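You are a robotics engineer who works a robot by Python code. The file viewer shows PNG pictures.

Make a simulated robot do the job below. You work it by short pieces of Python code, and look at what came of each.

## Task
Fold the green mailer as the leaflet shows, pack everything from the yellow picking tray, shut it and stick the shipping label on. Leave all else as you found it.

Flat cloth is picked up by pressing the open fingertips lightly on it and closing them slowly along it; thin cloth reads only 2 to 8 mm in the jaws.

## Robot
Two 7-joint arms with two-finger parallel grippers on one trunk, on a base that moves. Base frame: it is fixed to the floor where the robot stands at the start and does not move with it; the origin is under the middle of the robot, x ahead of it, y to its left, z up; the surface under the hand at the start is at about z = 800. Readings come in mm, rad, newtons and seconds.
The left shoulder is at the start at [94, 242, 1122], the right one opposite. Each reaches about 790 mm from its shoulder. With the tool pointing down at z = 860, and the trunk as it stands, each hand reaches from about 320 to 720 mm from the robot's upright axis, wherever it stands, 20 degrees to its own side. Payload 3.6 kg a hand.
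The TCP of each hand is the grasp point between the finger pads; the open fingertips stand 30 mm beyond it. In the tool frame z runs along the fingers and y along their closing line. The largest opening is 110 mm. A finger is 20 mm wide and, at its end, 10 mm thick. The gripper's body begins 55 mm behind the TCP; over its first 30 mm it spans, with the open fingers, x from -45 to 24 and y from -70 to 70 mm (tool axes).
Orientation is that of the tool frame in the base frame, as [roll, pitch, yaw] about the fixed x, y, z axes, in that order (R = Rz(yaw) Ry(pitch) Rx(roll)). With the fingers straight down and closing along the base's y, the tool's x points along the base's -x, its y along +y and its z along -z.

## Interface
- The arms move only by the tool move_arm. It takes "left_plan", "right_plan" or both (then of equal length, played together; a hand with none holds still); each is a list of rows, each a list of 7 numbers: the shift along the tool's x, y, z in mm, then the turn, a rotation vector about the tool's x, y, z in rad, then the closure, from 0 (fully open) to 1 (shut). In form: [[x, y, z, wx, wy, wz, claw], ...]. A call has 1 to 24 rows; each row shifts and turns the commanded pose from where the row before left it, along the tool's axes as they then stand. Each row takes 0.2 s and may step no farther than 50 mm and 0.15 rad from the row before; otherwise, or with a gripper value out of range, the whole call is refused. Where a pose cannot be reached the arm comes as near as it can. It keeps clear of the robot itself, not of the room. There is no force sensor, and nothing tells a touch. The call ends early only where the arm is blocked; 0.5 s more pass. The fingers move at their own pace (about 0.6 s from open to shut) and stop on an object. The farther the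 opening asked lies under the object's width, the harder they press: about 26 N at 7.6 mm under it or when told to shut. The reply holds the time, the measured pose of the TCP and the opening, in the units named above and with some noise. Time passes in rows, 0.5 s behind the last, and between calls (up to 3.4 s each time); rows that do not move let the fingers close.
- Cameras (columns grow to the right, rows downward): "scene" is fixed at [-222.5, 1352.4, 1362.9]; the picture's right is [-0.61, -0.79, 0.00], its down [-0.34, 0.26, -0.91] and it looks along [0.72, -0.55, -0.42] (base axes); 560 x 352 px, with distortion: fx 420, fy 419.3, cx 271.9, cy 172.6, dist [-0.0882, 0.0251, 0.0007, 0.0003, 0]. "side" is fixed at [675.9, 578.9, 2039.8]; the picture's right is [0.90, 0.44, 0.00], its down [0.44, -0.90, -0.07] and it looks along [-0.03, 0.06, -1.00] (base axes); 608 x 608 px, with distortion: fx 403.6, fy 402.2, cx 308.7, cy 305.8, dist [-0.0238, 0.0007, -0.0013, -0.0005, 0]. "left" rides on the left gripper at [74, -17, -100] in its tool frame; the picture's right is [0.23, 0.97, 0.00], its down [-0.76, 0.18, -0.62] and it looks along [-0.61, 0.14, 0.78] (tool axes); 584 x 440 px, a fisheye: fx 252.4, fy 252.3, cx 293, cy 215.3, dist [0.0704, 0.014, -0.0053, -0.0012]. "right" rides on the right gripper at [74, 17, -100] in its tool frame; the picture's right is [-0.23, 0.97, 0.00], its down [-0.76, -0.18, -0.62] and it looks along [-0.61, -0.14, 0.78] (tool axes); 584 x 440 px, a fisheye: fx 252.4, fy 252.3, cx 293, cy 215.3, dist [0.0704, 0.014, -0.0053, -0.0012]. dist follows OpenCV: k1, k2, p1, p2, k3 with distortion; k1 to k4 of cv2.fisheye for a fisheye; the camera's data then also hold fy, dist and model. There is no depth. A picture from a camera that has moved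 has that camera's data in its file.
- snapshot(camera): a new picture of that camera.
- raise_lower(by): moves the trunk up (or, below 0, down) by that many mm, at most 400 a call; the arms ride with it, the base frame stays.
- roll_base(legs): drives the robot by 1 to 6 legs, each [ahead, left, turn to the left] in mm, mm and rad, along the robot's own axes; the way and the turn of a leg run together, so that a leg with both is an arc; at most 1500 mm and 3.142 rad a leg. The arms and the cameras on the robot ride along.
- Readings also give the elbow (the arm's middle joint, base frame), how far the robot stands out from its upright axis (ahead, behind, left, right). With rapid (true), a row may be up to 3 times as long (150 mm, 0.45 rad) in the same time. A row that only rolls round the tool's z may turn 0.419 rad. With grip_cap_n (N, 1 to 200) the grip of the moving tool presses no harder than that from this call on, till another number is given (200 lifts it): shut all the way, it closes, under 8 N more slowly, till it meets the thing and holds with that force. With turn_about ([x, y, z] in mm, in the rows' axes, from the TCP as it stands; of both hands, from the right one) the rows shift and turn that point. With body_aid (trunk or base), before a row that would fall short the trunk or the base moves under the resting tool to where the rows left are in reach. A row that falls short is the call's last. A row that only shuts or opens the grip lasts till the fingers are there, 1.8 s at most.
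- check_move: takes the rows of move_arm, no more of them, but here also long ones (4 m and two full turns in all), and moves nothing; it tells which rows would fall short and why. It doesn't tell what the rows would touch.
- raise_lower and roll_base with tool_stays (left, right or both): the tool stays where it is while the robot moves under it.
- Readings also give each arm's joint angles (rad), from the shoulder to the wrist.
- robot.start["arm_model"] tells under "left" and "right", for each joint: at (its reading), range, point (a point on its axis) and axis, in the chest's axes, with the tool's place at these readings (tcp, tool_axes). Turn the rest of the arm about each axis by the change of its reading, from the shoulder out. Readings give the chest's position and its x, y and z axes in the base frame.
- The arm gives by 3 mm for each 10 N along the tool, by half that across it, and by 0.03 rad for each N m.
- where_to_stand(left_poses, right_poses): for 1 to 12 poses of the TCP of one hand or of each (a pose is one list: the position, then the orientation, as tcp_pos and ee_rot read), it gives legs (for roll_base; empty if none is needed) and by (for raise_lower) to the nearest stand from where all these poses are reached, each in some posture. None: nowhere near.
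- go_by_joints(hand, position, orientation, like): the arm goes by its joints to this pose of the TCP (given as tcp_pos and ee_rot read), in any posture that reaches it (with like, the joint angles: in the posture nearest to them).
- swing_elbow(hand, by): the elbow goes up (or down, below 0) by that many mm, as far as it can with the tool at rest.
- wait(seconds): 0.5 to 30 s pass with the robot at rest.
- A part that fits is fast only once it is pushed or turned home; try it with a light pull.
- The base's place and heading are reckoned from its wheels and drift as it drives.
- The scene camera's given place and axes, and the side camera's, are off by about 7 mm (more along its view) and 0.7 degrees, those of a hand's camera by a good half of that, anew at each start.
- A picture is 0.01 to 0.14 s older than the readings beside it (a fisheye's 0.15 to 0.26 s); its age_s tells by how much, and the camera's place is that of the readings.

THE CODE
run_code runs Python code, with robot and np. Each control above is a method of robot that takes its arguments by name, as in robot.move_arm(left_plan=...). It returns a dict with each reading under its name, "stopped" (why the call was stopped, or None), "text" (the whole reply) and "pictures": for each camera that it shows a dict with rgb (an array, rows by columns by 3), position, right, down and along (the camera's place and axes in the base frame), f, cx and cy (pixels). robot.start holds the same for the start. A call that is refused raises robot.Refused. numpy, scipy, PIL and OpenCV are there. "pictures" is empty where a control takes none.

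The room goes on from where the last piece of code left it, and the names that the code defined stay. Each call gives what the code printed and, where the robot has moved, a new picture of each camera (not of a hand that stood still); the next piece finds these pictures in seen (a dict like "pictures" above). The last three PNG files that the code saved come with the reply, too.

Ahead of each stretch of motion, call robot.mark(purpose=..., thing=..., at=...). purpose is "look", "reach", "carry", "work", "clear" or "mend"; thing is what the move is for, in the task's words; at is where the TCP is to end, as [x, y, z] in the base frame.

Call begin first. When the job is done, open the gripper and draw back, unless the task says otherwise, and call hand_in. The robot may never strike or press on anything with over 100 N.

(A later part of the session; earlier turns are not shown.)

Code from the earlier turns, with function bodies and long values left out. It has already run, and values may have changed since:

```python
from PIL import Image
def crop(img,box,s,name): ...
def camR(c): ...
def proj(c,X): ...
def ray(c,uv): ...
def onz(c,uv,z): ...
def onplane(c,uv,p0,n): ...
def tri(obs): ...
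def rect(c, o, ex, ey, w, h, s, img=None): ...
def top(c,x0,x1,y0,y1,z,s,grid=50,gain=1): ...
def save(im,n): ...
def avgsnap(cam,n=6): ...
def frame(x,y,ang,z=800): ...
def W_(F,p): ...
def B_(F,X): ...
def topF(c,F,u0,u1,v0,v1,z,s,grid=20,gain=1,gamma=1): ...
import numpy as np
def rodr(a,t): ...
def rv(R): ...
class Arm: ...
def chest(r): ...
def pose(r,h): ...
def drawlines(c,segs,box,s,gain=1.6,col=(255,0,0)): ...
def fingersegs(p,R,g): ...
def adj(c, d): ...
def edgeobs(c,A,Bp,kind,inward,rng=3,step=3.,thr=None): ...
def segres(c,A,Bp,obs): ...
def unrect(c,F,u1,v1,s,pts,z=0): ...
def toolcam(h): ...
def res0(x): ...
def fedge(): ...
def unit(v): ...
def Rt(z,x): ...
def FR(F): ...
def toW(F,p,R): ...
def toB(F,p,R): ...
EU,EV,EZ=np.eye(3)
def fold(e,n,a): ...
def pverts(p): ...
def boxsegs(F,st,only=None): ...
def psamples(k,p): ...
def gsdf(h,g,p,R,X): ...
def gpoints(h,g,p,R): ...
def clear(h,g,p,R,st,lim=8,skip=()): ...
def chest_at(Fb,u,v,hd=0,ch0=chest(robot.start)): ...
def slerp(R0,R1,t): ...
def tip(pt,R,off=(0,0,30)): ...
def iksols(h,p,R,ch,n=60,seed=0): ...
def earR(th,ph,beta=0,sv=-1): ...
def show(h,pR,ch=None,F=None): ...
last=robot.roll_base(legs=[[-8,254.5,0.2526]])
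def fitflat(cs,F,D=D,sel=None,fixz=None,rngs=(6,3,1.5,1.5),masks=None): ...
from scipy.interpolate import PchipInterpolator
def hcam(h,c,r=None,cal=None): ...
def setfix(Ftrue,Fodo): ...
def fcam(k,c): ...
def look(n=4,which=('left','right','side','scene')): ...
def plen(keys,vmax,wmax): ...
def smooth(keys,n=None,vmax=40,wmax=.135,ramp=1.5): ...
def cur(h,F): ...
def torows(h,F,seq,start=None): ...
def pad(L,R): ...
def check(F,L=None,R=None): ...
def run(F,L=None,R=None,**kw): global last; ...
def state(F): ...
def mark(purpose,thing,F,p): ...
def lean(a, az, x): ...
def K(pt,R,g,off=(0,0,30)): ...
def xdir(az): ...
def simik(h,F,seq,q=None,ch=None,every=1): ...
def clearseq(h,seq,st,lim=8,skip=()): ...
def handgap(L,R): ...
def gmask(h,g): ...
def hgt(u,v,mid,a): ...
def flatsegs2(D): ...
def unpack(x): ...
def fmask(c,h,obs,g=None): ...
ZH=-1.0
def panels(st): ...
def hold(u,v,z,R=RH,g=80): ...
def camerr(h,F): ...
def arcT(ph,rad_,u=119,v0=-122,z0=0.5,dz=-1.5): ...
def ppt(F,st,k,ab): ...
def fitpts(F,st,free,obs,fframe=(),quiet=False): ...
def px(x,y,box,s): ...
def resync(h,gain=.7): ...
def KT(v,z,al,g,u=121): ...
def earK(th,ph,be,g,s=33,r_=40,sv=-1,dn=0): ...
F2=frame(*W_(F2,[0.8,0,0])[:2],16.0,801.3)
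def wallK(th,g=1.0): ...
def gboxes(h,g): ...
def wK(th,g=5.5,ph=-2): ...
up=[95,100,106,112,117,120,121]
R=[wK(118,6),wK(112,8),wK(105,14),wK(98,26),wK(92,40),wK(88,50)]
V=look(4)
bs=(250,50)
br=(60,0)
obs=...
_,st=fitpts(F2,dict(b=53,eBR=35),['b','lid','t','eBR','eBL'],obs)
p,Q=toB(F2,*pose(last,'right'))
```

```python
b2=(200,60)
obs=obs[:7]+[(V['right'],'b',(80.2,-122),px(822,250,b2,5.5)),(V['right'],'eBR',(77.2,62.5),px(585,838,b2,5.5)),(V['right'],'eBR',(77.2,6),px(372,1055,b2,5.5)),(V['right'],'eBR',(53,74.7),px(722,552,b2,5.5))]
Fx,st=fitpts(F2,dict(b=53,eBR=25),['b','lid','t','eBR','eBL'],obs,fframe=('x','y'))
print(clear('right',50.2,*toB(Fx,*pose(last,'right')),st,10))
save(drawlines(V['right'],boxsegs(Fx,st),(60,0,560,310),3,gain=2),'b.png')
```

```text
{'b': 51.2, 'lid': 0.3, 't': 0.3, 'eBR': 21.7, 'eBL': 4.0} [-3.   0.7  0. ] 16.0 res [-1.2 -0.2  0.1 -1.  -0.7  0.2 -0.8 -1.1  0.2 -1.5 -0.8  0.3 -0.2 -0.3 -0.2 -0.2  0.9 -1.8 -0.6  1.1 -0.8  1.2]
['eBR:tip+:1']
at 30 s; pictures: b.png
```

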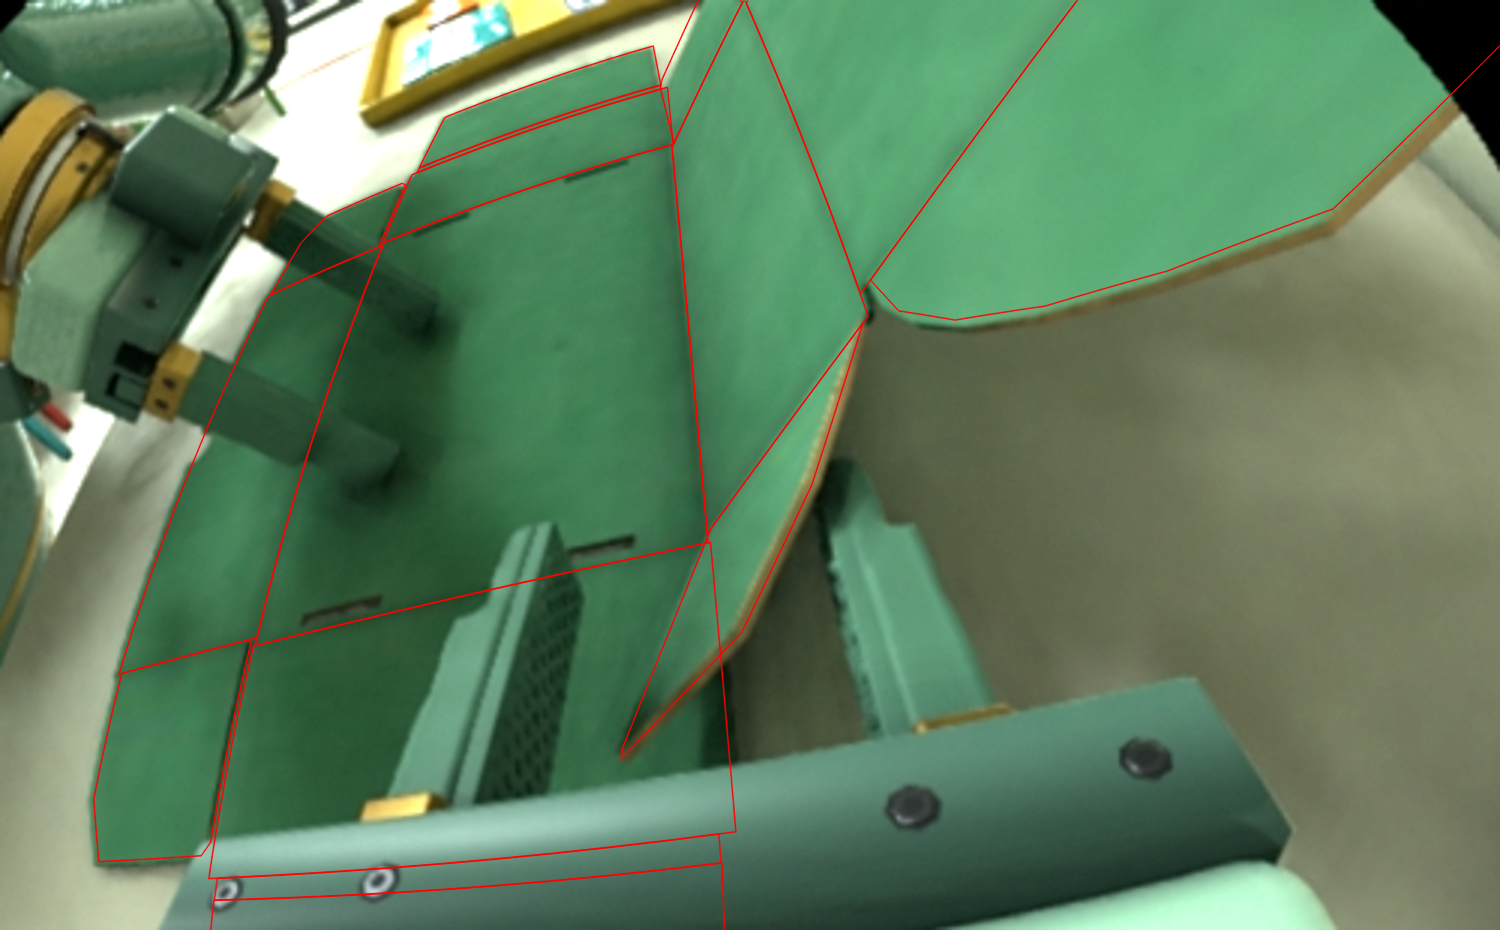

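```python
F2=frame(*W_(F2,[-2.5,0.5,0])[:2],16.0,801.3)
p,Q,g=cur('right',F2)
run(F2,R=[(p,Q,g_) for g_ in (62,76,92,110)])
V=look(4)
save(drawlines(V['scene'],boxsegs(F2,st),(250,50,480,260),5),'a.png')
save(drawlines(V['right'],boxsegs(F2,st),(200,60,440,290),5.5,gain=2.5),'b.png')
```

```text
left tip [-29.8 -21.6   6.1] err [-1.5 -0.4  4.7] [ 0.  -0.4  0.2] gap 80.2 q [ 1.08  0.21 -1.3   1.94  1.22 -2.28  2.2 ] elb [-170.  260.  126.]
right tip [  86.7 -159.6   47.6] err [-0.2 -0.1 -0.4] [ 0.1  0.  -0.3] gap 110.0 q [ 1.22  0.58 -1.08  0.94 -1.3   1.57 -2.05] elb [-184. -411.  187.]
t 31.3 chest [32.7, 273.0, 1126.2]
at 31 s; pictures: scene, right, side, a.png, b.png
```

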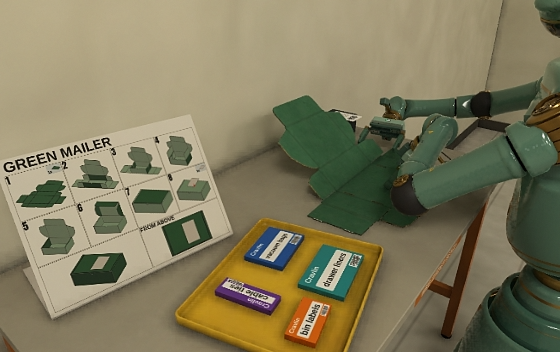

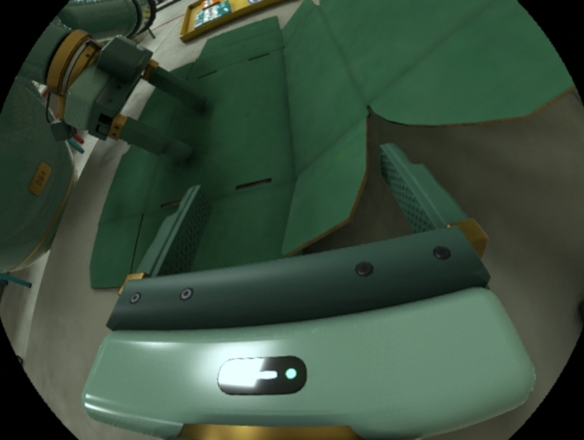

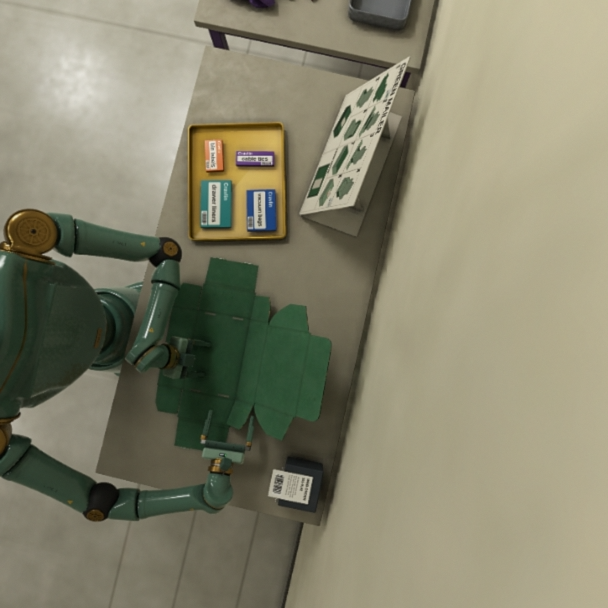

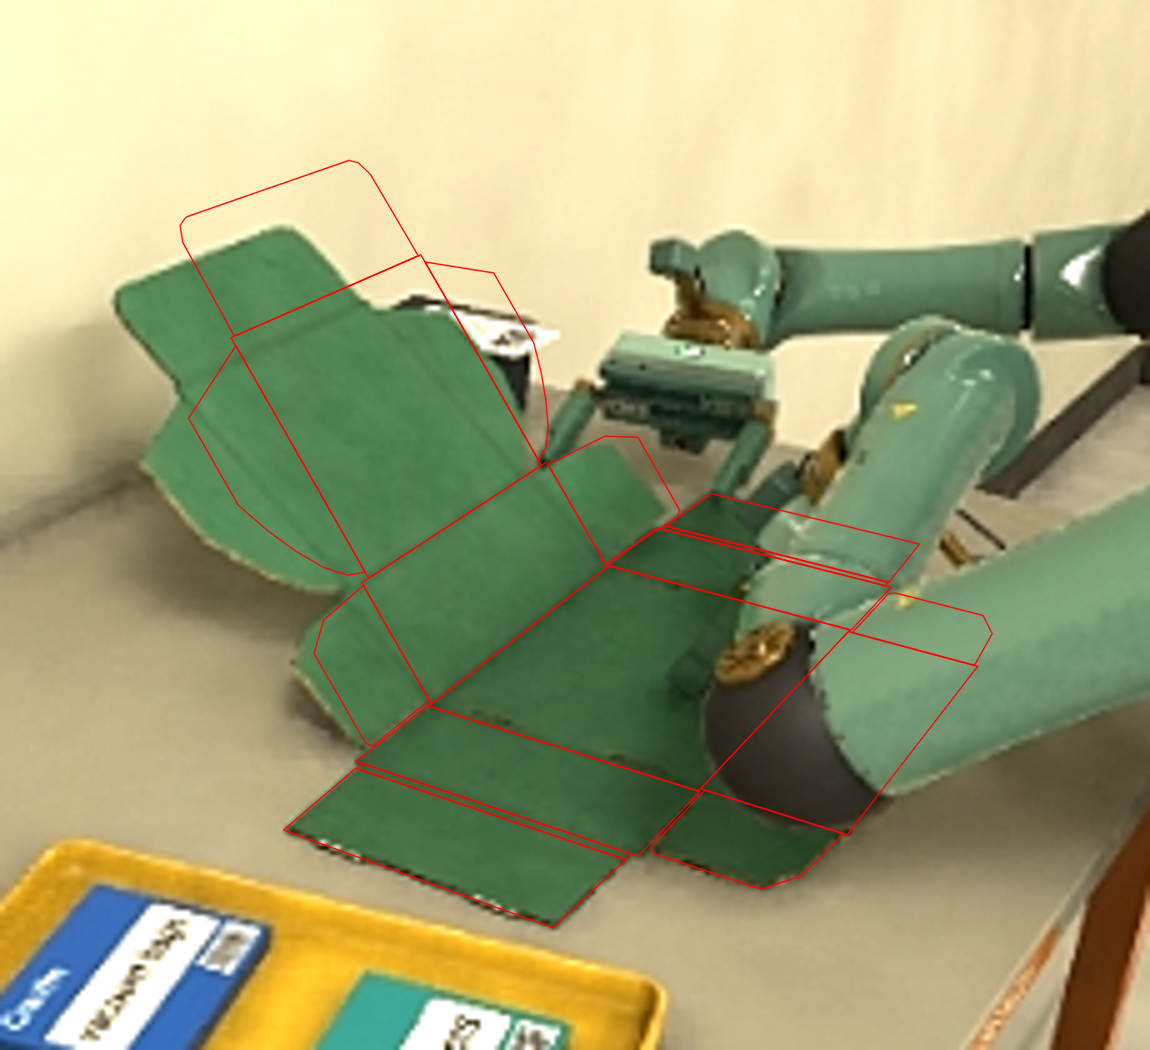

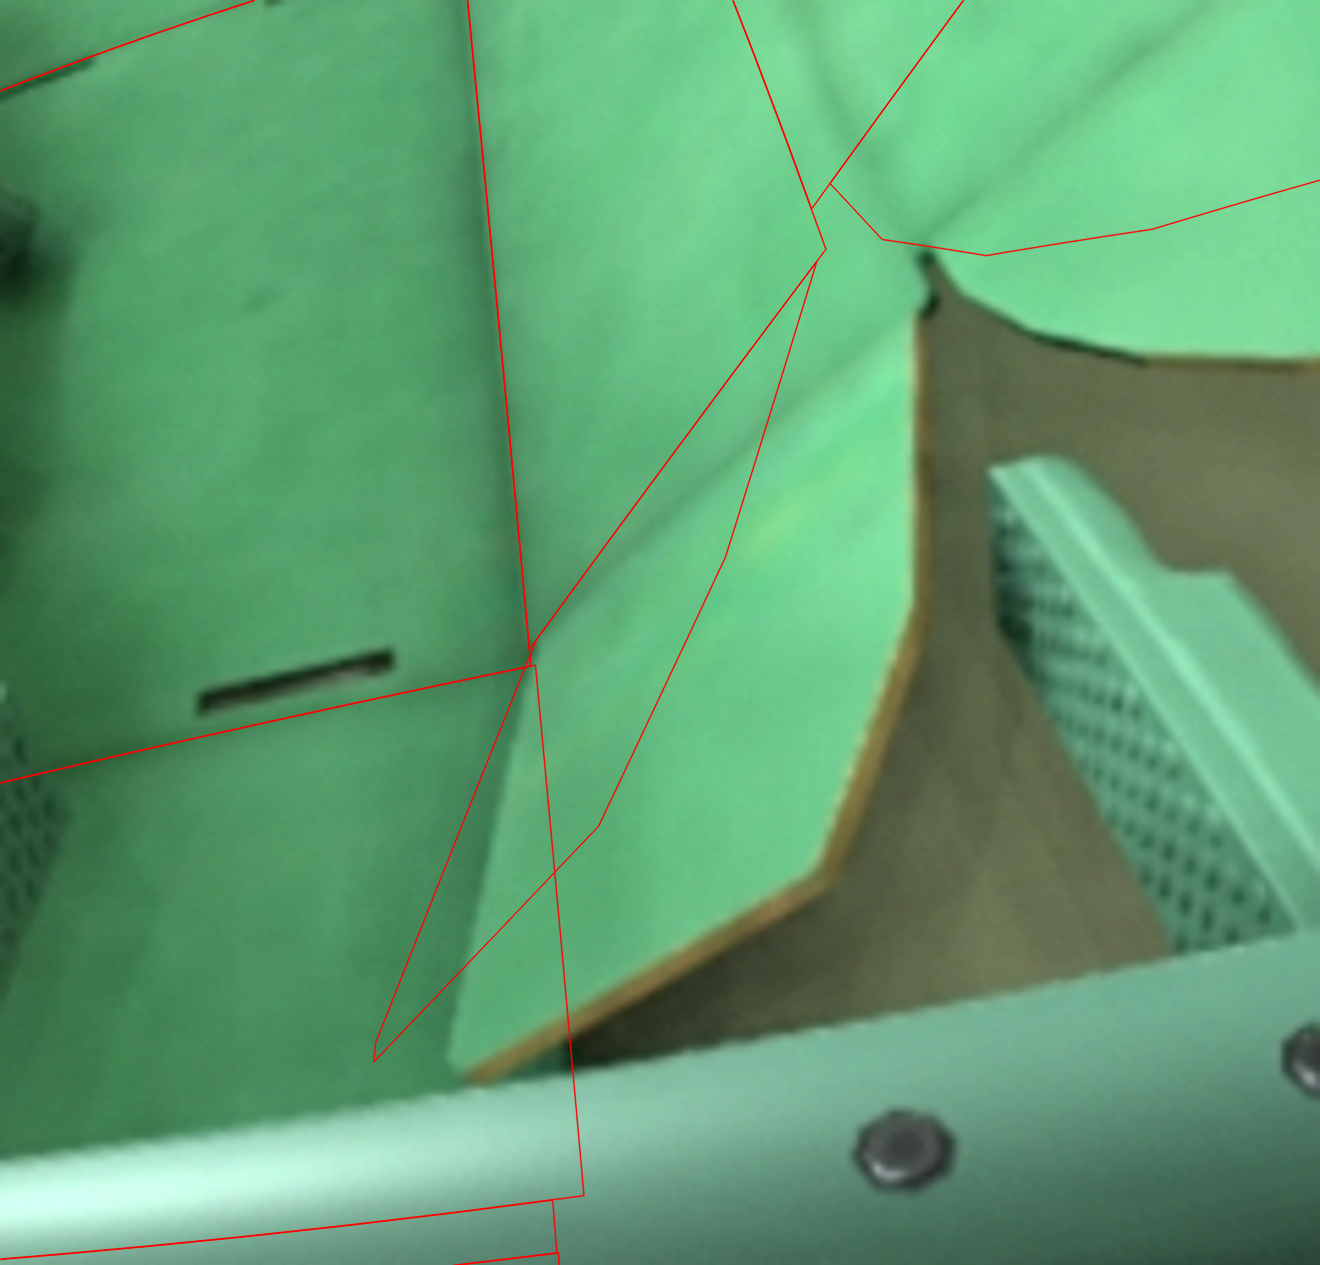

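```python
def o1(V): return [(V['scene'],'t',(75.5,94),px(122,289,bs,5)),(V['scene'],'t',(75.5,-94),px(280,226,bs,5)),(V['scene'],'fL',(71.3,128),px(143,462,bs,5)),(V['scene'],'lid',(159.5,114),px(180,392,bs,5)),(V['scene'],'lid',(159.5,-114),px(364,307,bs,5)),
(V['scene'],'eBL',(77.2,62.5),px(295,662,bs,5)),
(V['right'],'b',(80.2,-122),px(930,305,b2,5.5)),(V['right'],'eBR',(77.2,62.5),px(826,875,b2,5.5)),(V['right'],'eBR',(77.2,6),px(472,1078,b2,5.5)),(V['right'],'eBR',(53,74.7),px(918,625,b2,5.5))]
Fx,st=fitpts(F2,dict(b=40,eBR=15),['b','lid','t','eBR','eBL'],o1(V))
last=robot.wait(seconds=3)
V2=look(4,('right',))
a=V['right']['rgb']; b=V2['right']['rgb']
save(np.array(Image.fromarray(np.clip(np.dstack([a[...,1],b[...,1],b[...,1]])*2.,0,255).astype(np.uint8)).crop((250,0,584,290)).resize((1336,1160),Image.BICUBIC)),'a.png')
```

```text
{'b': 39.7, 'lid': -2.7, 't': 3.0, 'eBR': 15.1, 'eBL': 2.8} [0. 0. 0.] 16.0 res [-1.5 -0.6 -0.2 -0.4 -1.2  0.1 -1.5 -0.5  0.1 -1.   0.2  0.2 -0.8 -0.1  0.4  0.2 -0.9  0.5  0.5 -1. ]
at 34 s; pictures: scene, side, a.png
```

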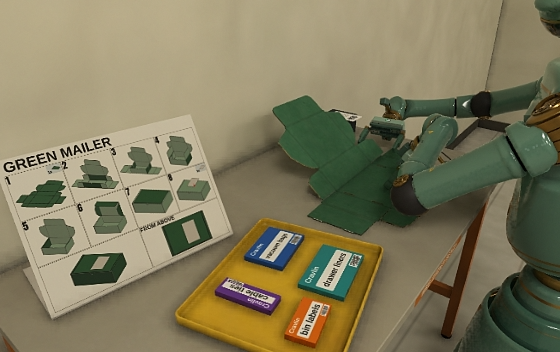

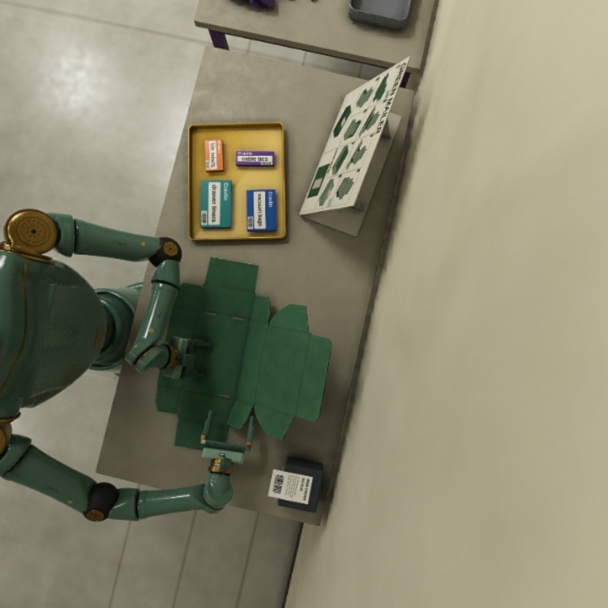

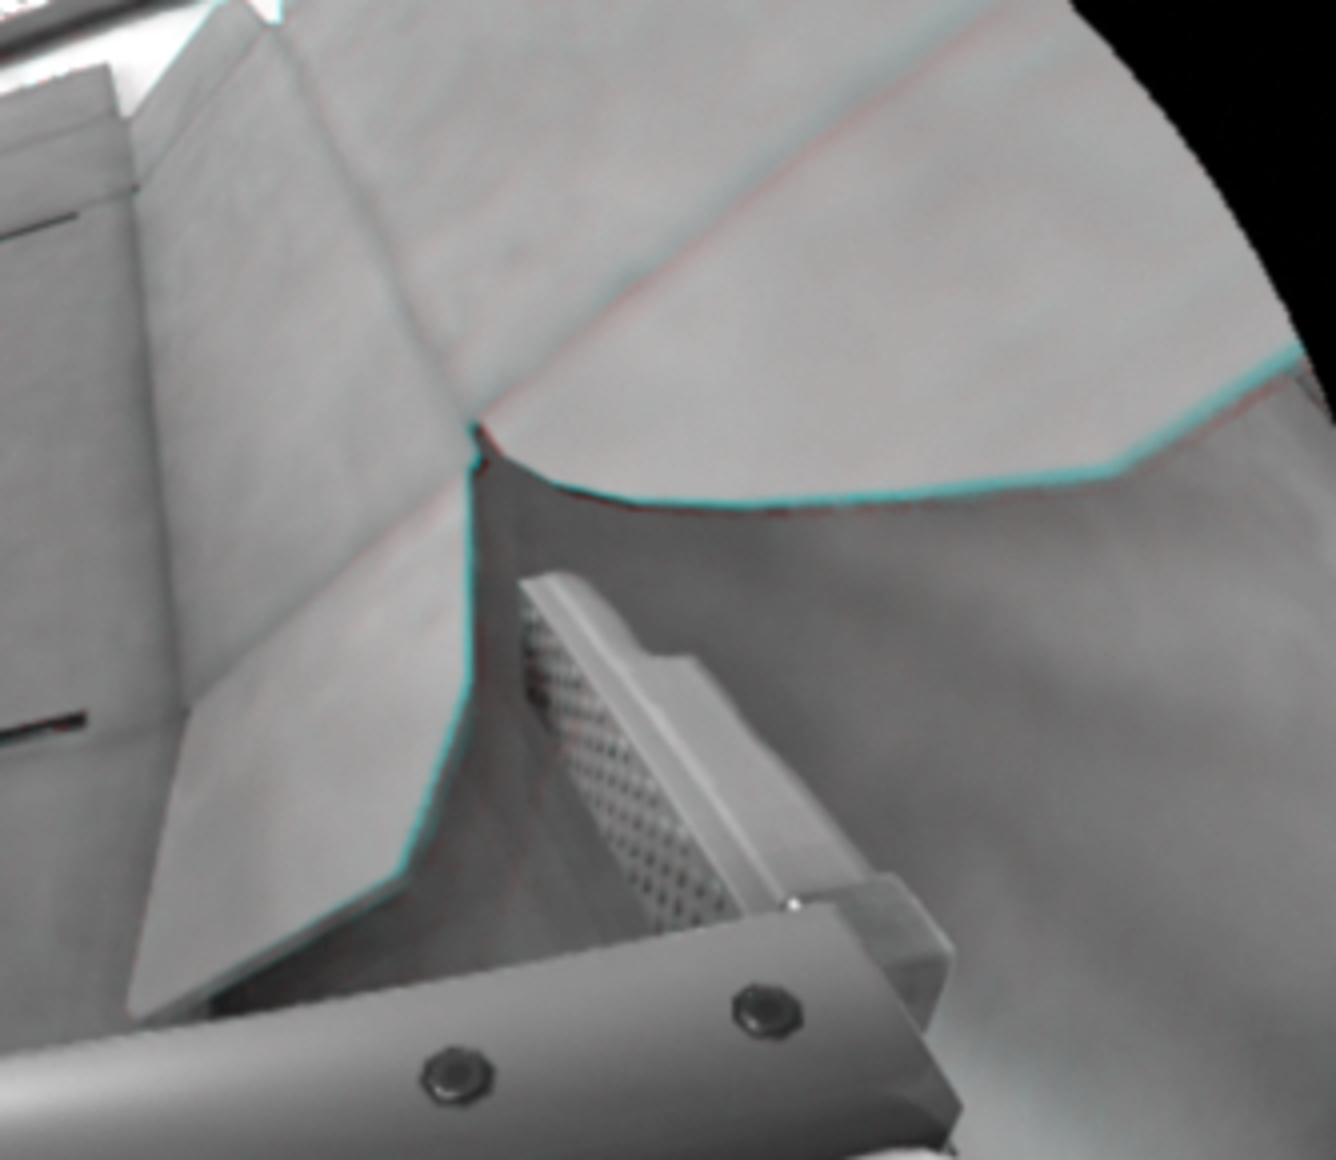

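```python
resync('right',.6)
stn=dict(b=39,eBR=15)
phi2=PchipInterpolator([45,60,75,88,140],[24,17,8,0,0])
def gK(th,g,ph=None): return earK(th,float(phi2(th)) if ph is None else ph,25,g,36,50)
A=smooth([cur('right',F2),gK(66,70),gK(52,36)],n=7,ramp=1.2)+[gK(52,18),gK(53,5)]
ths=[56,61,67,73,79,85,91,96,99,100]
Bq=[gK(t,4.5) for t in ths]+[gK(100,0)]*2
clearseq('right',A,stn,8); clearseq('right',Bq[:-2],lambda i:dict(b=ths[i]-5,eBR=float(phi2(ths[i]))),14,skip=['eBR'])
clearseq('right',[gK(122,2)],dict(b=122),20,skip=['eBR'])
R=A+Bq; check(F2,R=R)
# left pusher poses
def wallpt(th,r,v,off=1.5,sg=1):
    e,n=fold(sg*EU,EZ,th); return np.array([sg*81.3,v,ZH])+e*r-n*off
def touch(R,g,pt,nrm):
    # place the closed or open fingertips so their foremost corner along -nrm is at pt
    C=np.array([[x,y,30] for x in(-10,10) for y in(-(g/2+9),g/2+9)],float); d=(C@R.T)@nrm; c=C[d<d.min()+2].mean(0)
    return K(pt,R,g,c)
for xaz in (90,-90,0):
    Rp=lean(33,55,xdir(xaz)); k=touch(Rp,0,wallpt(122,62,75),-fold(EU,EZ,122)[1]); print(xaz,[clear('left',0,*touch(Rp,0,wallpt(t,62,75),-fold(EU,EZ,t)[1])[:2],dict(b=t),15,skip=['b']) for t in (100,110,122,176)])
    show('left',k[:2],chest(last),F2)
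```

```text
right 0 ['eBR:tip+:4']
right 1 ['eBR:tip+:4']
right 2 ['eBR:tip+:4']
right 3 ['eBR:tip+:3']
right 4 ['eBR:tip+:0']
right 5 ['eBR:fing+:-3']
right 6 ['eBR:fing+:-5']
right 7 ['eBR:fing+:-6']
right 8 ['eBR:fing+:-1']
right 0 ['iR:body:15', 'table:body:17']
right 21 rows, max step 5.7 0.129
every row is in reach
90 [['lid:body:-11', 'fL:body:-11'], ['lid:body:2', 'fL:body:0'], ['lid:tip-:11'], ['base:tip+:5', 'lid:tip-:5']]
    [ 1.16  0.06 -0.34  1.02  2.85  2.8   0.87] [-143.  233.  164.]
    [ 1.38  0.33 -1.03  1.02 -2.23  2.09  1.51] [-127.  299.  218.]
    [ 2.04  0.18 -2.57  1.02 -0.5   1.38  1.35] [-107.  261.  376.]
    [ 1.23  0.19 -0.6   1.03  2.19 -2.47  0.01] [-137.  265.  179.]
    [ 1.79  0.37 -1.93  1.03  2.83 -1.56 -0.63] [-111.  308.  315.]
    [ 2.04  0.18 -2.57  1.03 -2.86 -1.38 -1.01] [-107.  261.  377.]
-90 [['lid:body:-11', 'fL:body:-11'], ['lid:body:2', 'fL:body:0'], ['lid:tip+:11'], ['base:tip-:5', 'lid:tip+:5']]
    [ 1.16  0.06 -0.33  1.02  2.84  2.81 -2.27] [-143.  233.  164.]
    [ 1.55  0.39 -1.41  1.02 -1.79  1.83 -1.54] [-119.  313.  258.]
    [ 2.04  0.18 -2.57  1.02 -0.5   1.38 -1.79] [-107.  261.  376.]
    [ 1.18  0.1  -0.41  1.02  2.17 -2.69 -3.  ] [-142.  242.  167.]
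    [ 1.81  0.36 -1.97  1.02  2.86 -1.54  2.48] [-111.  306.  320.]
    [ 2.04  0.18 -2.57  1.03 -2.86 -1.38  2.13] [-107.  261.  377.]
0 [['lid:motor:7', 'fL:motor:5'], ['lid:tip+:10'], ['lid:tip+:13'], ['base:tip-:5', 'lid:tip-:4']]
    [ 1.27  0.24 -0.74  1.02 -2.65  2.34 -0.23] [-134.  277.  190.]
    [ 1.58  0.39 -1.47  1.02 -1.73  1.8   0.03] [-118.  313.  264.]
    [ 2.03  0.19 -2.54  1.02 -0.53  1.39 -0.22] [-107.  263.  373.]
    [ 1.3   0.27 -0.83  1.02  2.25 -2.25 -1.69] [-132.  285.  199.]
    [ 1.74  0.38 -1.81  1.02  2.75 -1.61 -2.15] [-113.  311.  303.]
    [ 2.03  0.18 -2.56  1.02 -2.86 -1.39 -2.58] [-107.  261.  375.]
at 34 s; pictures: scene, side
```

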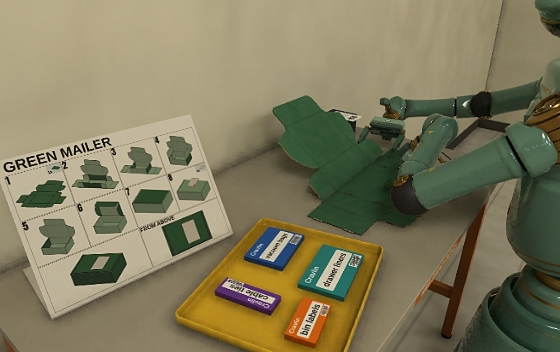

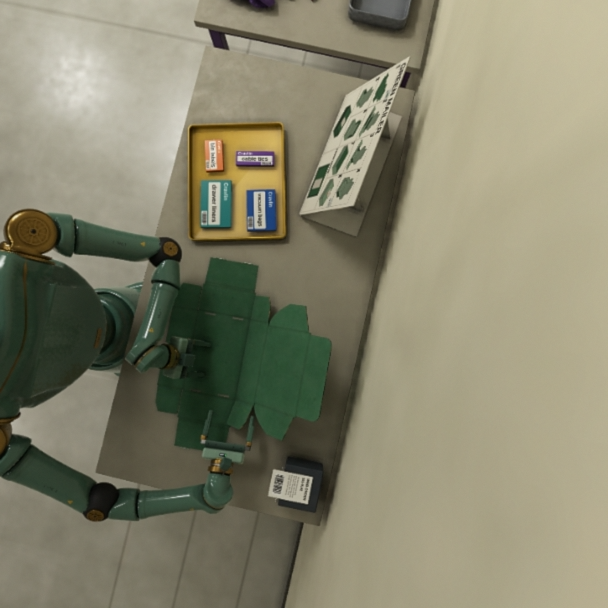

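```python
def gK(th,g,ph=None): return earK(th,float(phi2(th)) if ph is None else ph,30,g,33,56.5)
A=smooth([cur('right',F2),gK(64,74),gK(50,38)],n=7,ramp=1.2)+[gK(50,18),gK(51,5)]
ths=[54,59,65,71,77,83,89,94,98,99]
Bq=[gK(t,4.5) for t in ths]+[gK(99,0)]*2
clearseq('right',A,stn,8); clearseq('right',Bq[:-2],lambda i:dict(b=ths[i]-5,eBR=float(phi2(ths[i]))),20,skip=['eBR'])
clearseq('right',[gK(t,2) for t in (100,120,133)],lambda i:dict(b=(100,120,133)[i]),25,skip=['eBR'])
R=A+Bq; check(F2,R=R); q=simik('right',F2,R+[gK(t,0) for t in range(103,135,5)],every=4)
```

```text
right 0 ['eBR:tip+:5']
right 1 ['eBR:tip+:4']
right 2 ['eBR:tip+:4']
right 3 ['eBR:tip+:4']
right 4 ['eBR:tip+:2']
right 5 ['eBR:tip+:-1']
right 6 ['eBR:fing+:-3']
right 7 ['eBR:tip+:-5']
right 8 ['eBR:fing+:1']
right 0 ['fR:cam:21']
right 1 ['fR:cam:21']
right 2 ['fR:cam:21', 'iR:body:7', 'table:body:10']
right 21 rows, max step 6.2 0.139
every row is in reach
0 [ 1.23  0.58 -1.08  0.95 -1.31  1.56 -1.97] 0.0 [-185. -411.  189.]
4 [ 1.34  0.57 -1.2   0.99 -1.4   1.5  -1.3 ] 0.0 [-170. -407.  214.]
8 [ 1.4   0.52 -1.25  0.88 -1.42  1.57 -1.19] 0.0 [-157. -390.  223.]
12 [ 1.3   0.61 -1.17  1.05 -1.36  1.46 -1.5 ] 0.0 [-180. -418.  207.]
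16 [ 1.22  0.69 -1.1   1.23 -1.35  1.34 -1.84] 0.0 [-202. -440.  195.]
20 [ 1.17  0.73 -1.07  1.31 -1.35  1.26 -1.86] 0.0 [-214. -449.  190.]
24 [ 0.99  0.84 -0.97  1.55 -1.35  0.97 -1.99] 0.0 [-255. -474.  172.]
27 [ 0.82  0.87 -0.87  1.66 -1.32  0.79 -2.19] 0.0 [-286. -482.  152.]
at 34 s; pictures: scene, side
```

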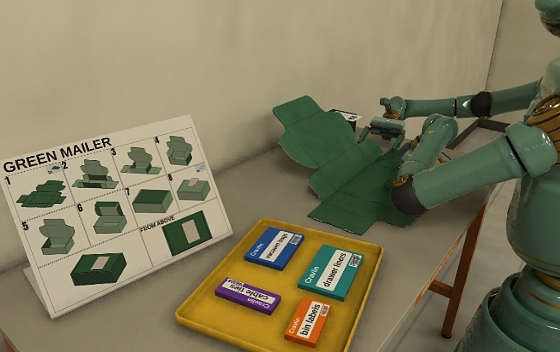

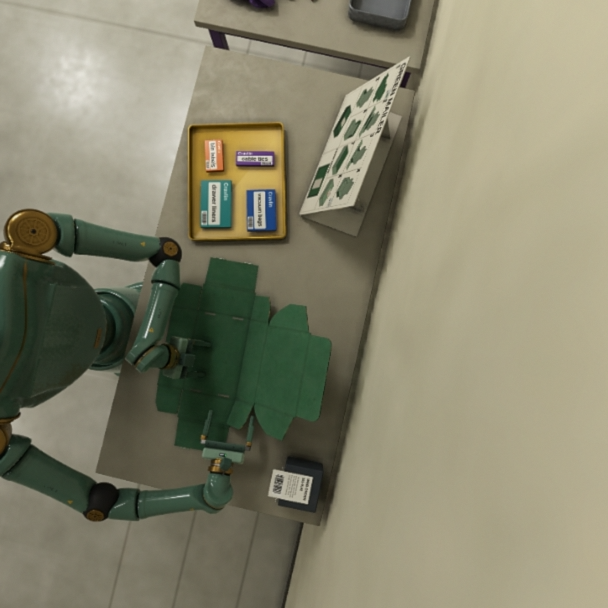

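```python
mark('work','green mailer',F2,R[-1][0])
run(F2,R=R)
V=look(4)
save(drawlines(V['scene'],boxsegs(F2,dict(b=99)),(250,50,480,260),5),'a.png')
save(drawlines(V['right'],boxsegs(F2,dict(b=99)),(60,0,460,310),3.4,gain=2),'b.png')
```

```text
left tip [-28.4 -22.    6.5] err [-0.2 -0.9  5.1] [ 0.  -0.4  0.3] gap 80.2 q [ 1.08  0.21 -1.3   1.94  1.22 -2.28  2.21] elb [-170.  260.  126.]
right tip [  73.5 -155.4   56. ] err [ 1.  -0.2  1.4] [-0.4 -0.1 -0.2] gap 5.9 q [ 1.16  0.73 -1.05  1.32 -1.38  1.27 -1.84] elb [-214. -448.  191.]
t 44.4 chest [33.1, 272.9, 1126.2]
at 44 s; pictures: scene, right, side, a.png, b.png
```

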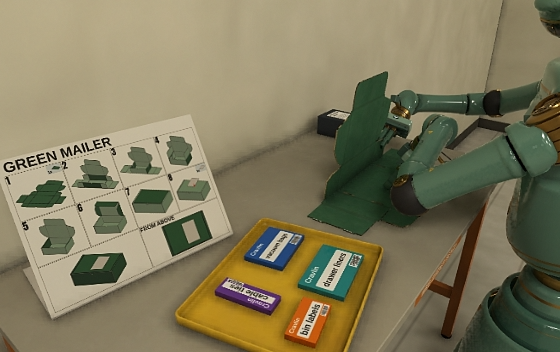

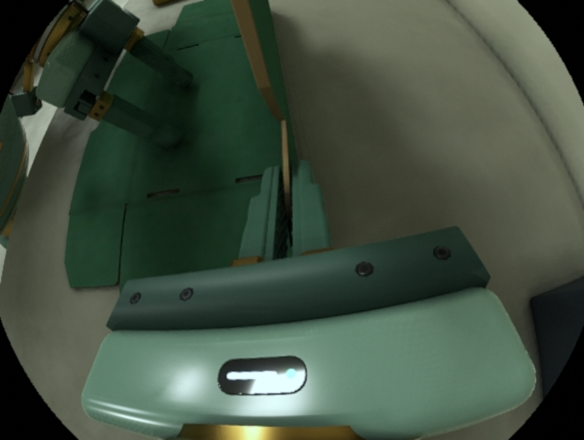

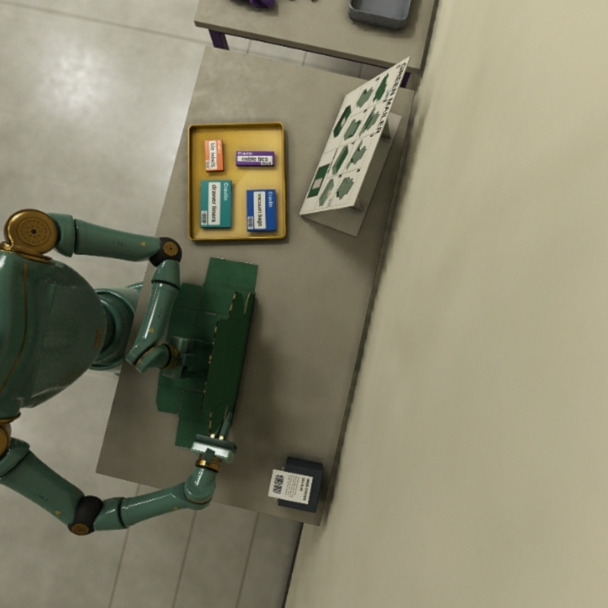

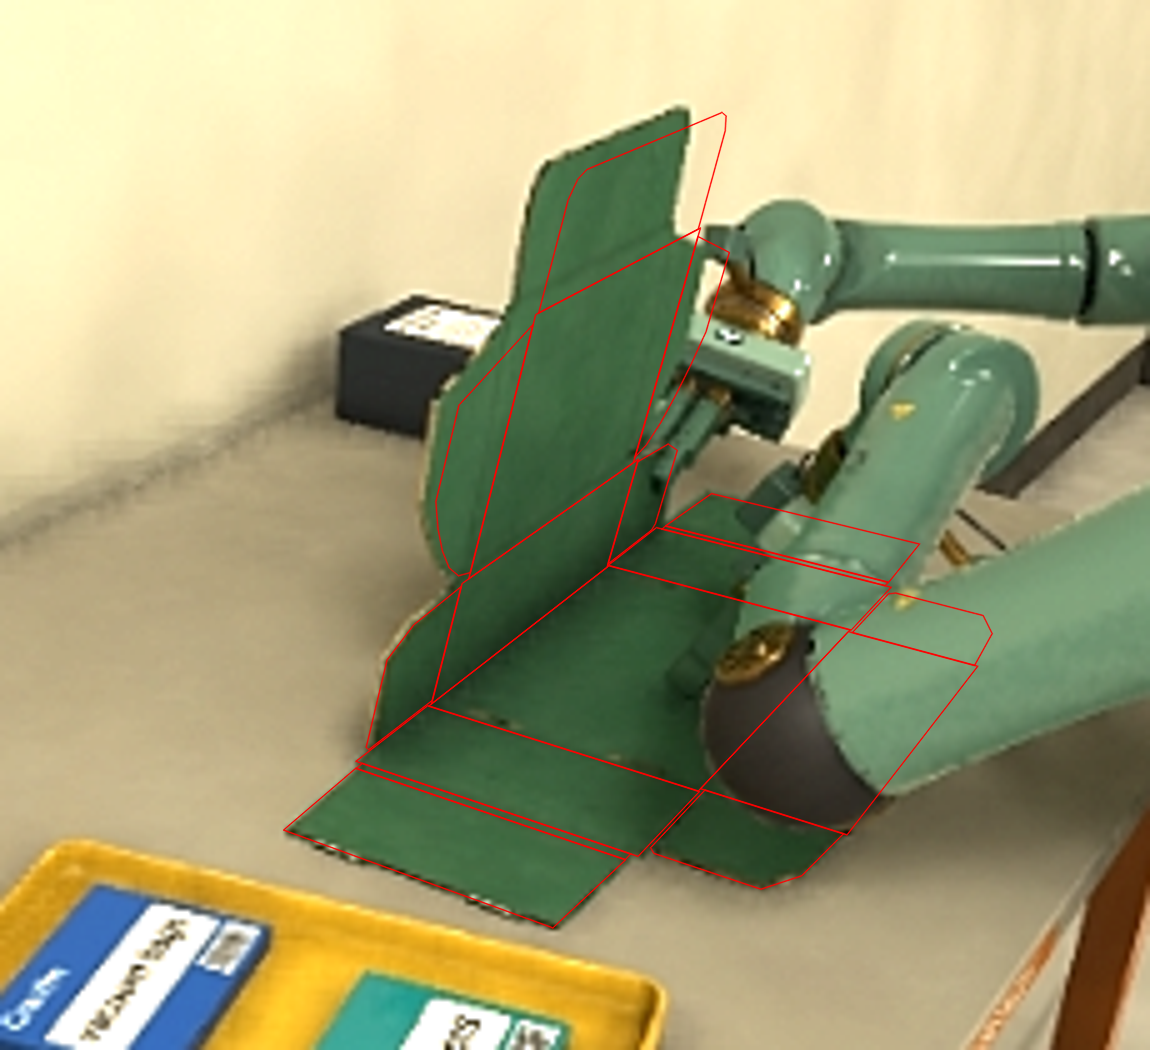

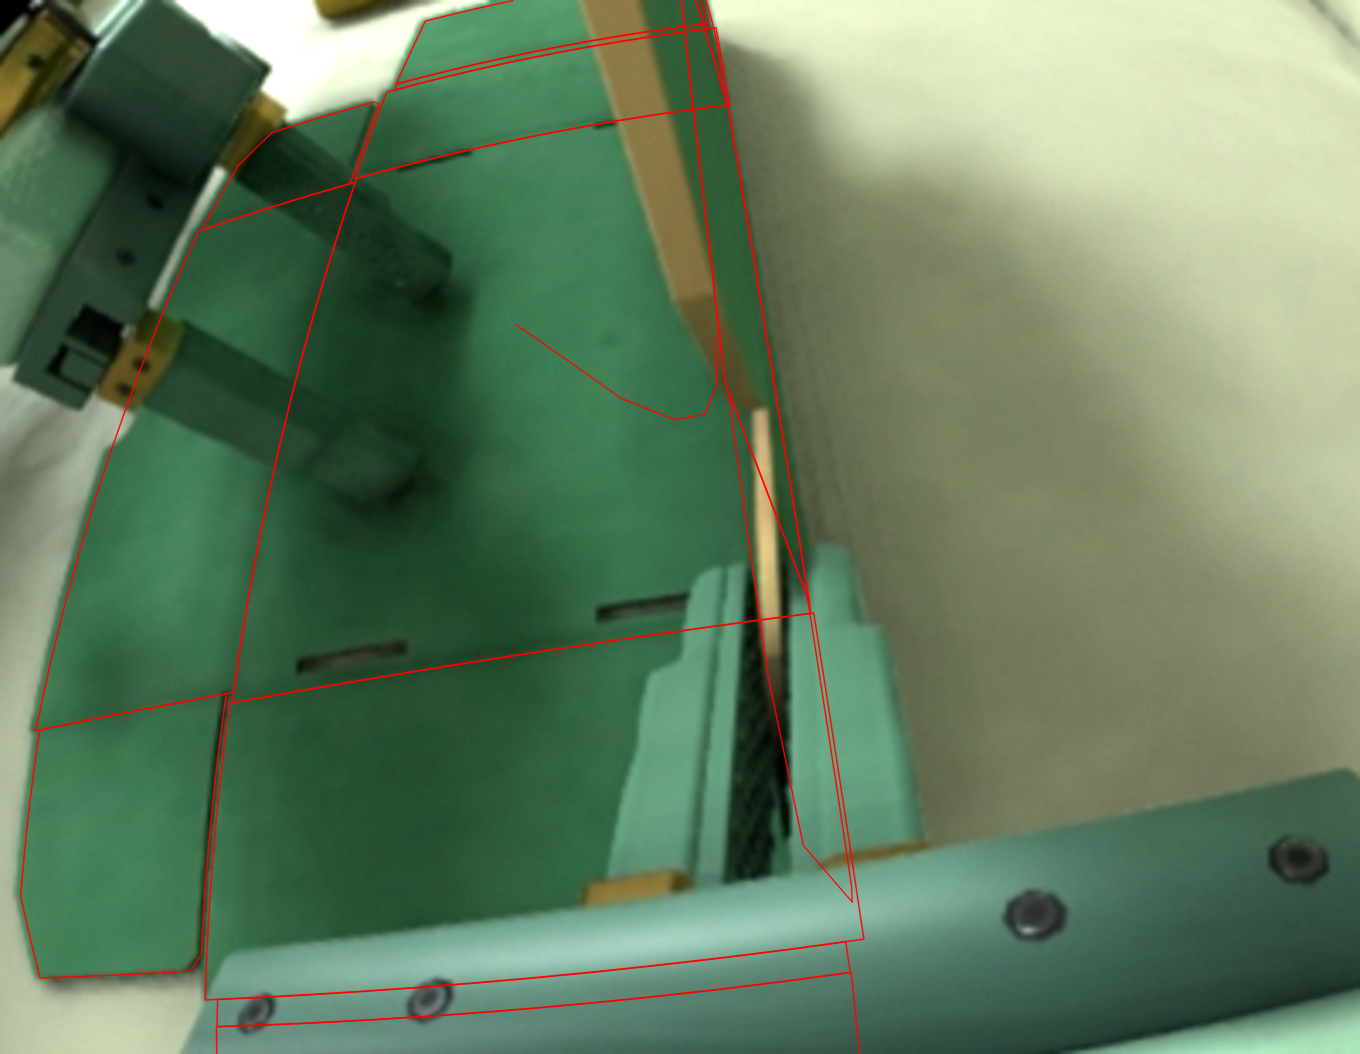

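```python
print(last['text'])
print(torows('right',F2,[gK(99,0)]))
save(drawlines(V['right'],[],(230,110,350,270),9,gain=2.2),'a.png')
save(drawlines(V['side'],[],(170,390,260,480),12,gain=2.2),'b.png')
```

```text
time_s: 44.4
left_tcp_pos: [413.4, 373.9, 833.7]
left_ee_rot: [3.141, 0.53, -2.884]
left_finger_gap: 80.2
left_joint angles: [1.08, 0.211, -1.299, 1.941, 1.223, -2.279, 2.206]
left_elbow: [213.8, 610.1, 927.5]
right_tcp_pos: [567.6, 252.2, 872.3]
right_ee_rot: [2.834, -1.019, 2.112]
right_finger_gap: 5.9
right_joint angles: [1.162, 0.73, -1.051, 1.318, -1.382, 1.267, -1.843]
right_elbow: [367.0, -82.8, 992.1]
right joints allow a turn about the tool's z of: [5.585, -1.047]
trunk travel left (down, up): [-239.0, 524.0]
robot x, y, heading: [-35.9, 256.4, 0.257]
stands out: [641.0, 291.0, 342.0, 506.0]
chest position: [33.1, 272.9, 1126.2]
chest axes: [[0.9452, 0.2523, -0.2073], [-0.2579, 0.9662, 0.0004], [0.2004, 0.0531, 0.9783]]
[[0.0, 0.0, 0.0, 0.0, 0.0, 0.0, 1.0]]
at 44 s; pictures: a.png, b.png
```

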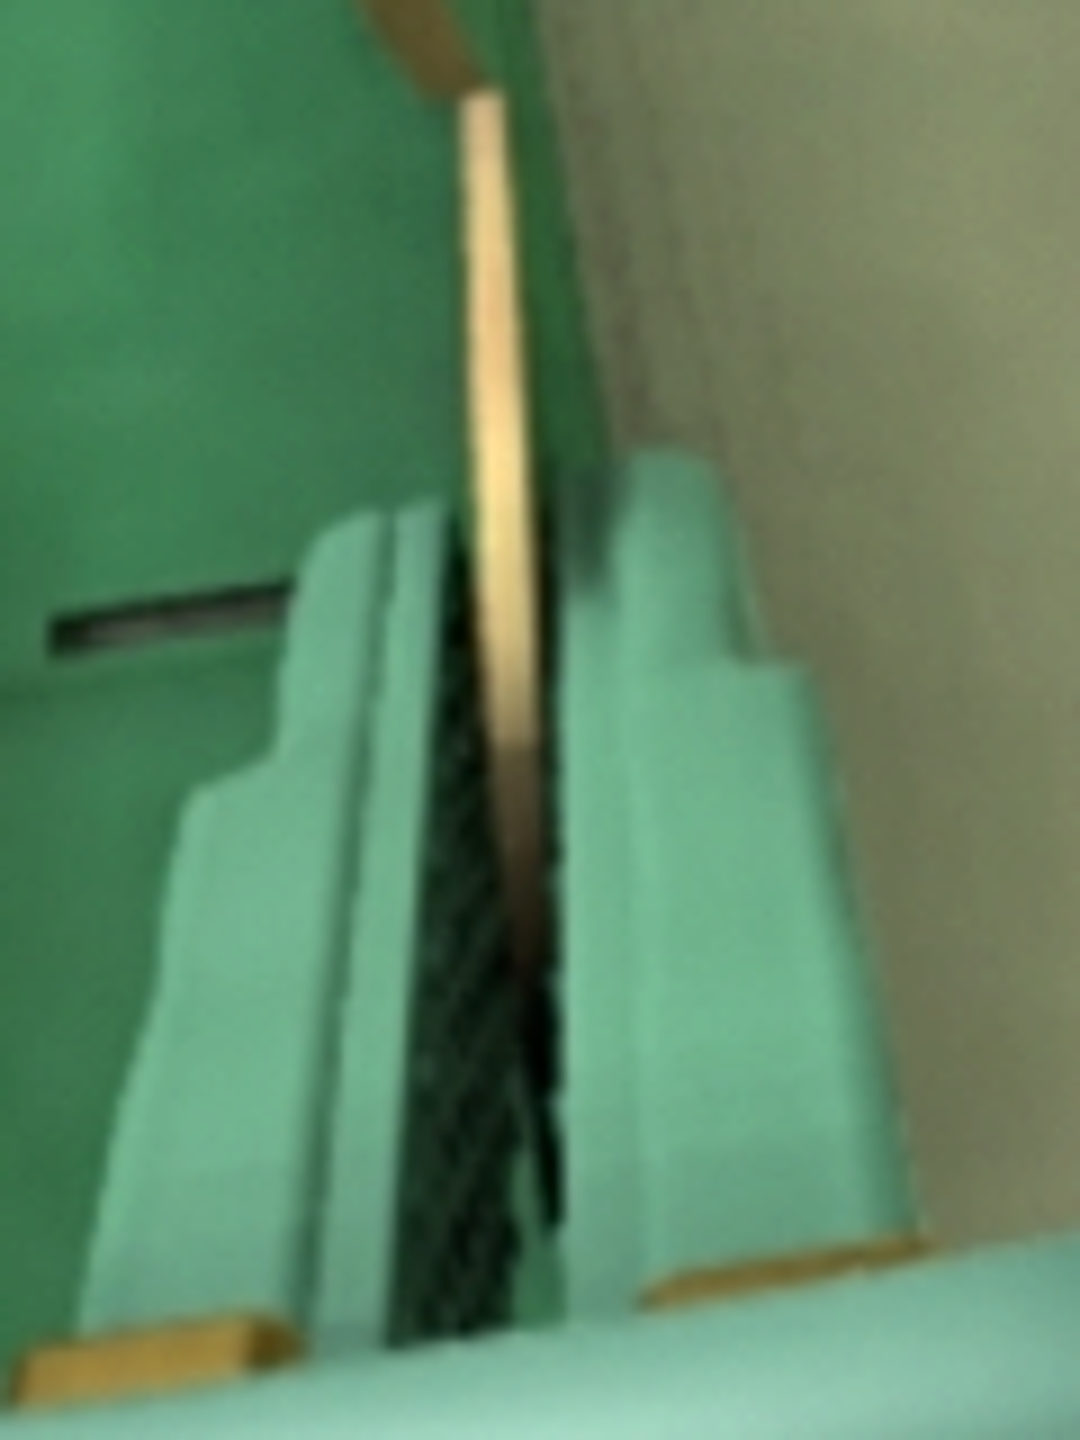

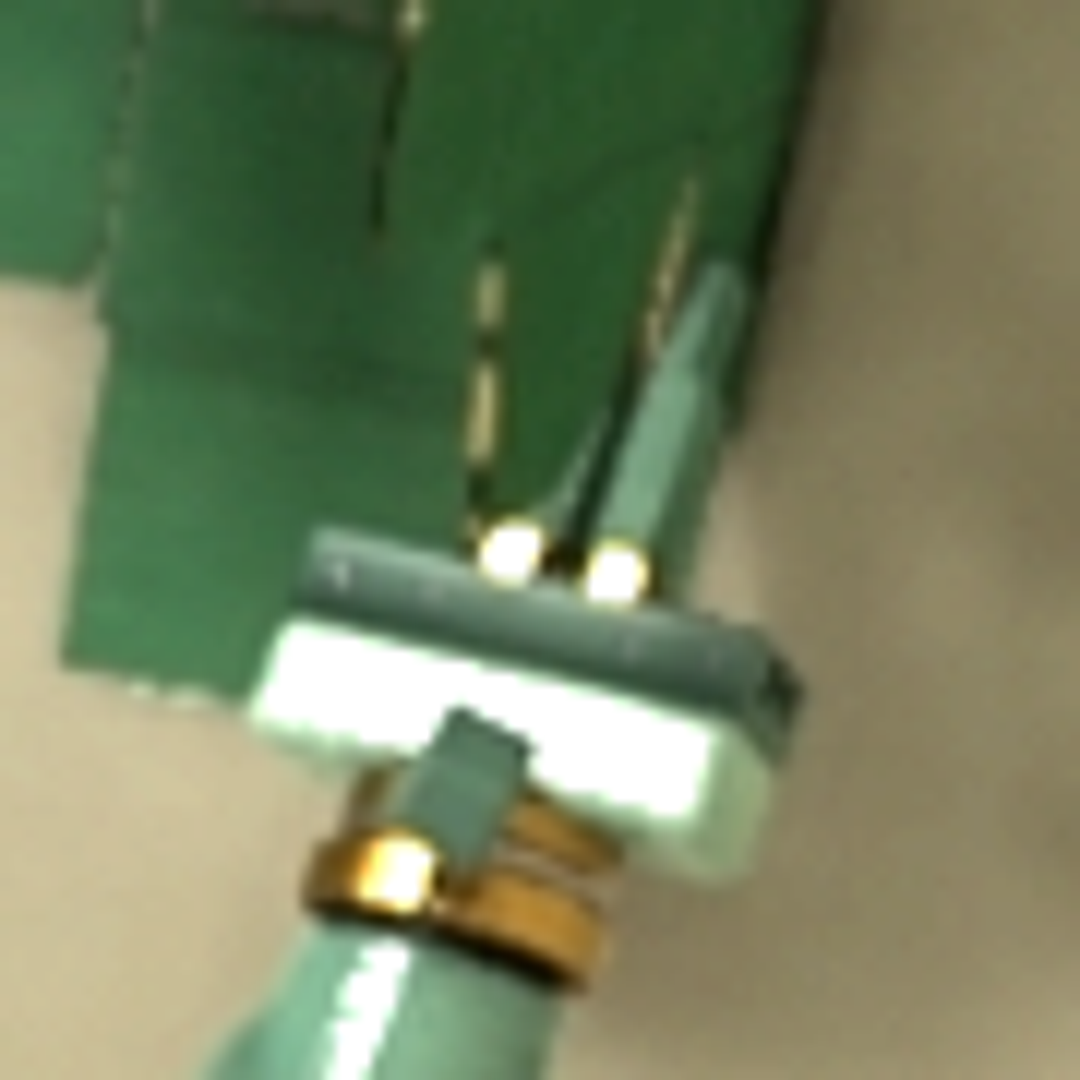

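```python
b3=(230,110)
ob=[(V['right'],'eBR',(0,78.3),px(482,92,b3,9)),(V['right'],'eBR',(53,74.7),px(514,745,b3,9)),(V['right'],'eBR',(77.2,62.5),px(528,970,b3,9)),
(V['scene'],'t',(75.5,94),px(548,160,bs,5)),(V['scene'],'t',(75.5,-94),px(681,106,bs,5)),(V['right'],'f',(80.2,-122),px(47,730,(60,0),3.4)),(V['right'],'eFR',(77.2,62.5),px(38,978,(60,0),3.4))]
Fx,sx=fitpts(F2,dict(b=95),['b','eBR','lid'],ob[:5]+ob[6:],fframe=('x','y'))
pn=panels(sx)['eBR']; p,Q=toB(Fx,*pose(last,'right'))
for c in [(10,0,30),(-10,0,30),(10,0,8),(-10,0,-8)]: 
    X=p+Q@c-pn[0]; print(c,round(X@pn[1],1),round(X@pn[2],1),round(X@pn[3],2))
```

```text
{'b': 93.7, 'eBR': 5.9, 'lid': 1.5} [-1.2  1.7  0. ] 16.0 res [ 0.4 -9.4 -1.4  0.1  0.8 27.6 -0.4 -0.4  0.8 -0.7 -0.2 -1.9]
(10, 0, 30) 30.2 65.9 0.67
(-10, 0, 30) 40.2 48.7 -1.97
(10, 0, 8) 49.2 77.0 -0.17
(-10, 0, -8) 72.9 67.9 -3.42
at 44 s; pictures: none, as the robot has not moved
```

```python
run(F2,R=[gK(99,0)],grip_cap_n=200)
V=look(2,('right',))
save(drawlines(V['right'],[],(230,110,350,270),7,gain=2.2),'a.png')
```

```text
left tip [-28.4 -22.    6.5] err [-0.2 -0.9  5.1] [ 0.  -0.4  0.3] gap 80.2 q [ 1.08  0.21 -1.3   1.94  1.22 -2.28  2.21] elb [-170.  260.  126.]
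right tip [  73.5 -155.4   56. ] err [ 1.  -0.2  1.4] [-0.4 -0.1 -0.2] gap 5.9 q [ 1.16  0.73 -1.05  1.32 -1.38  1.27 -1.84] elb [-214. -448.  191.]
t 44.7 chest [33.1, 272.9, 1126.2]
at 45 s; pictures: scene, side, a.png
```

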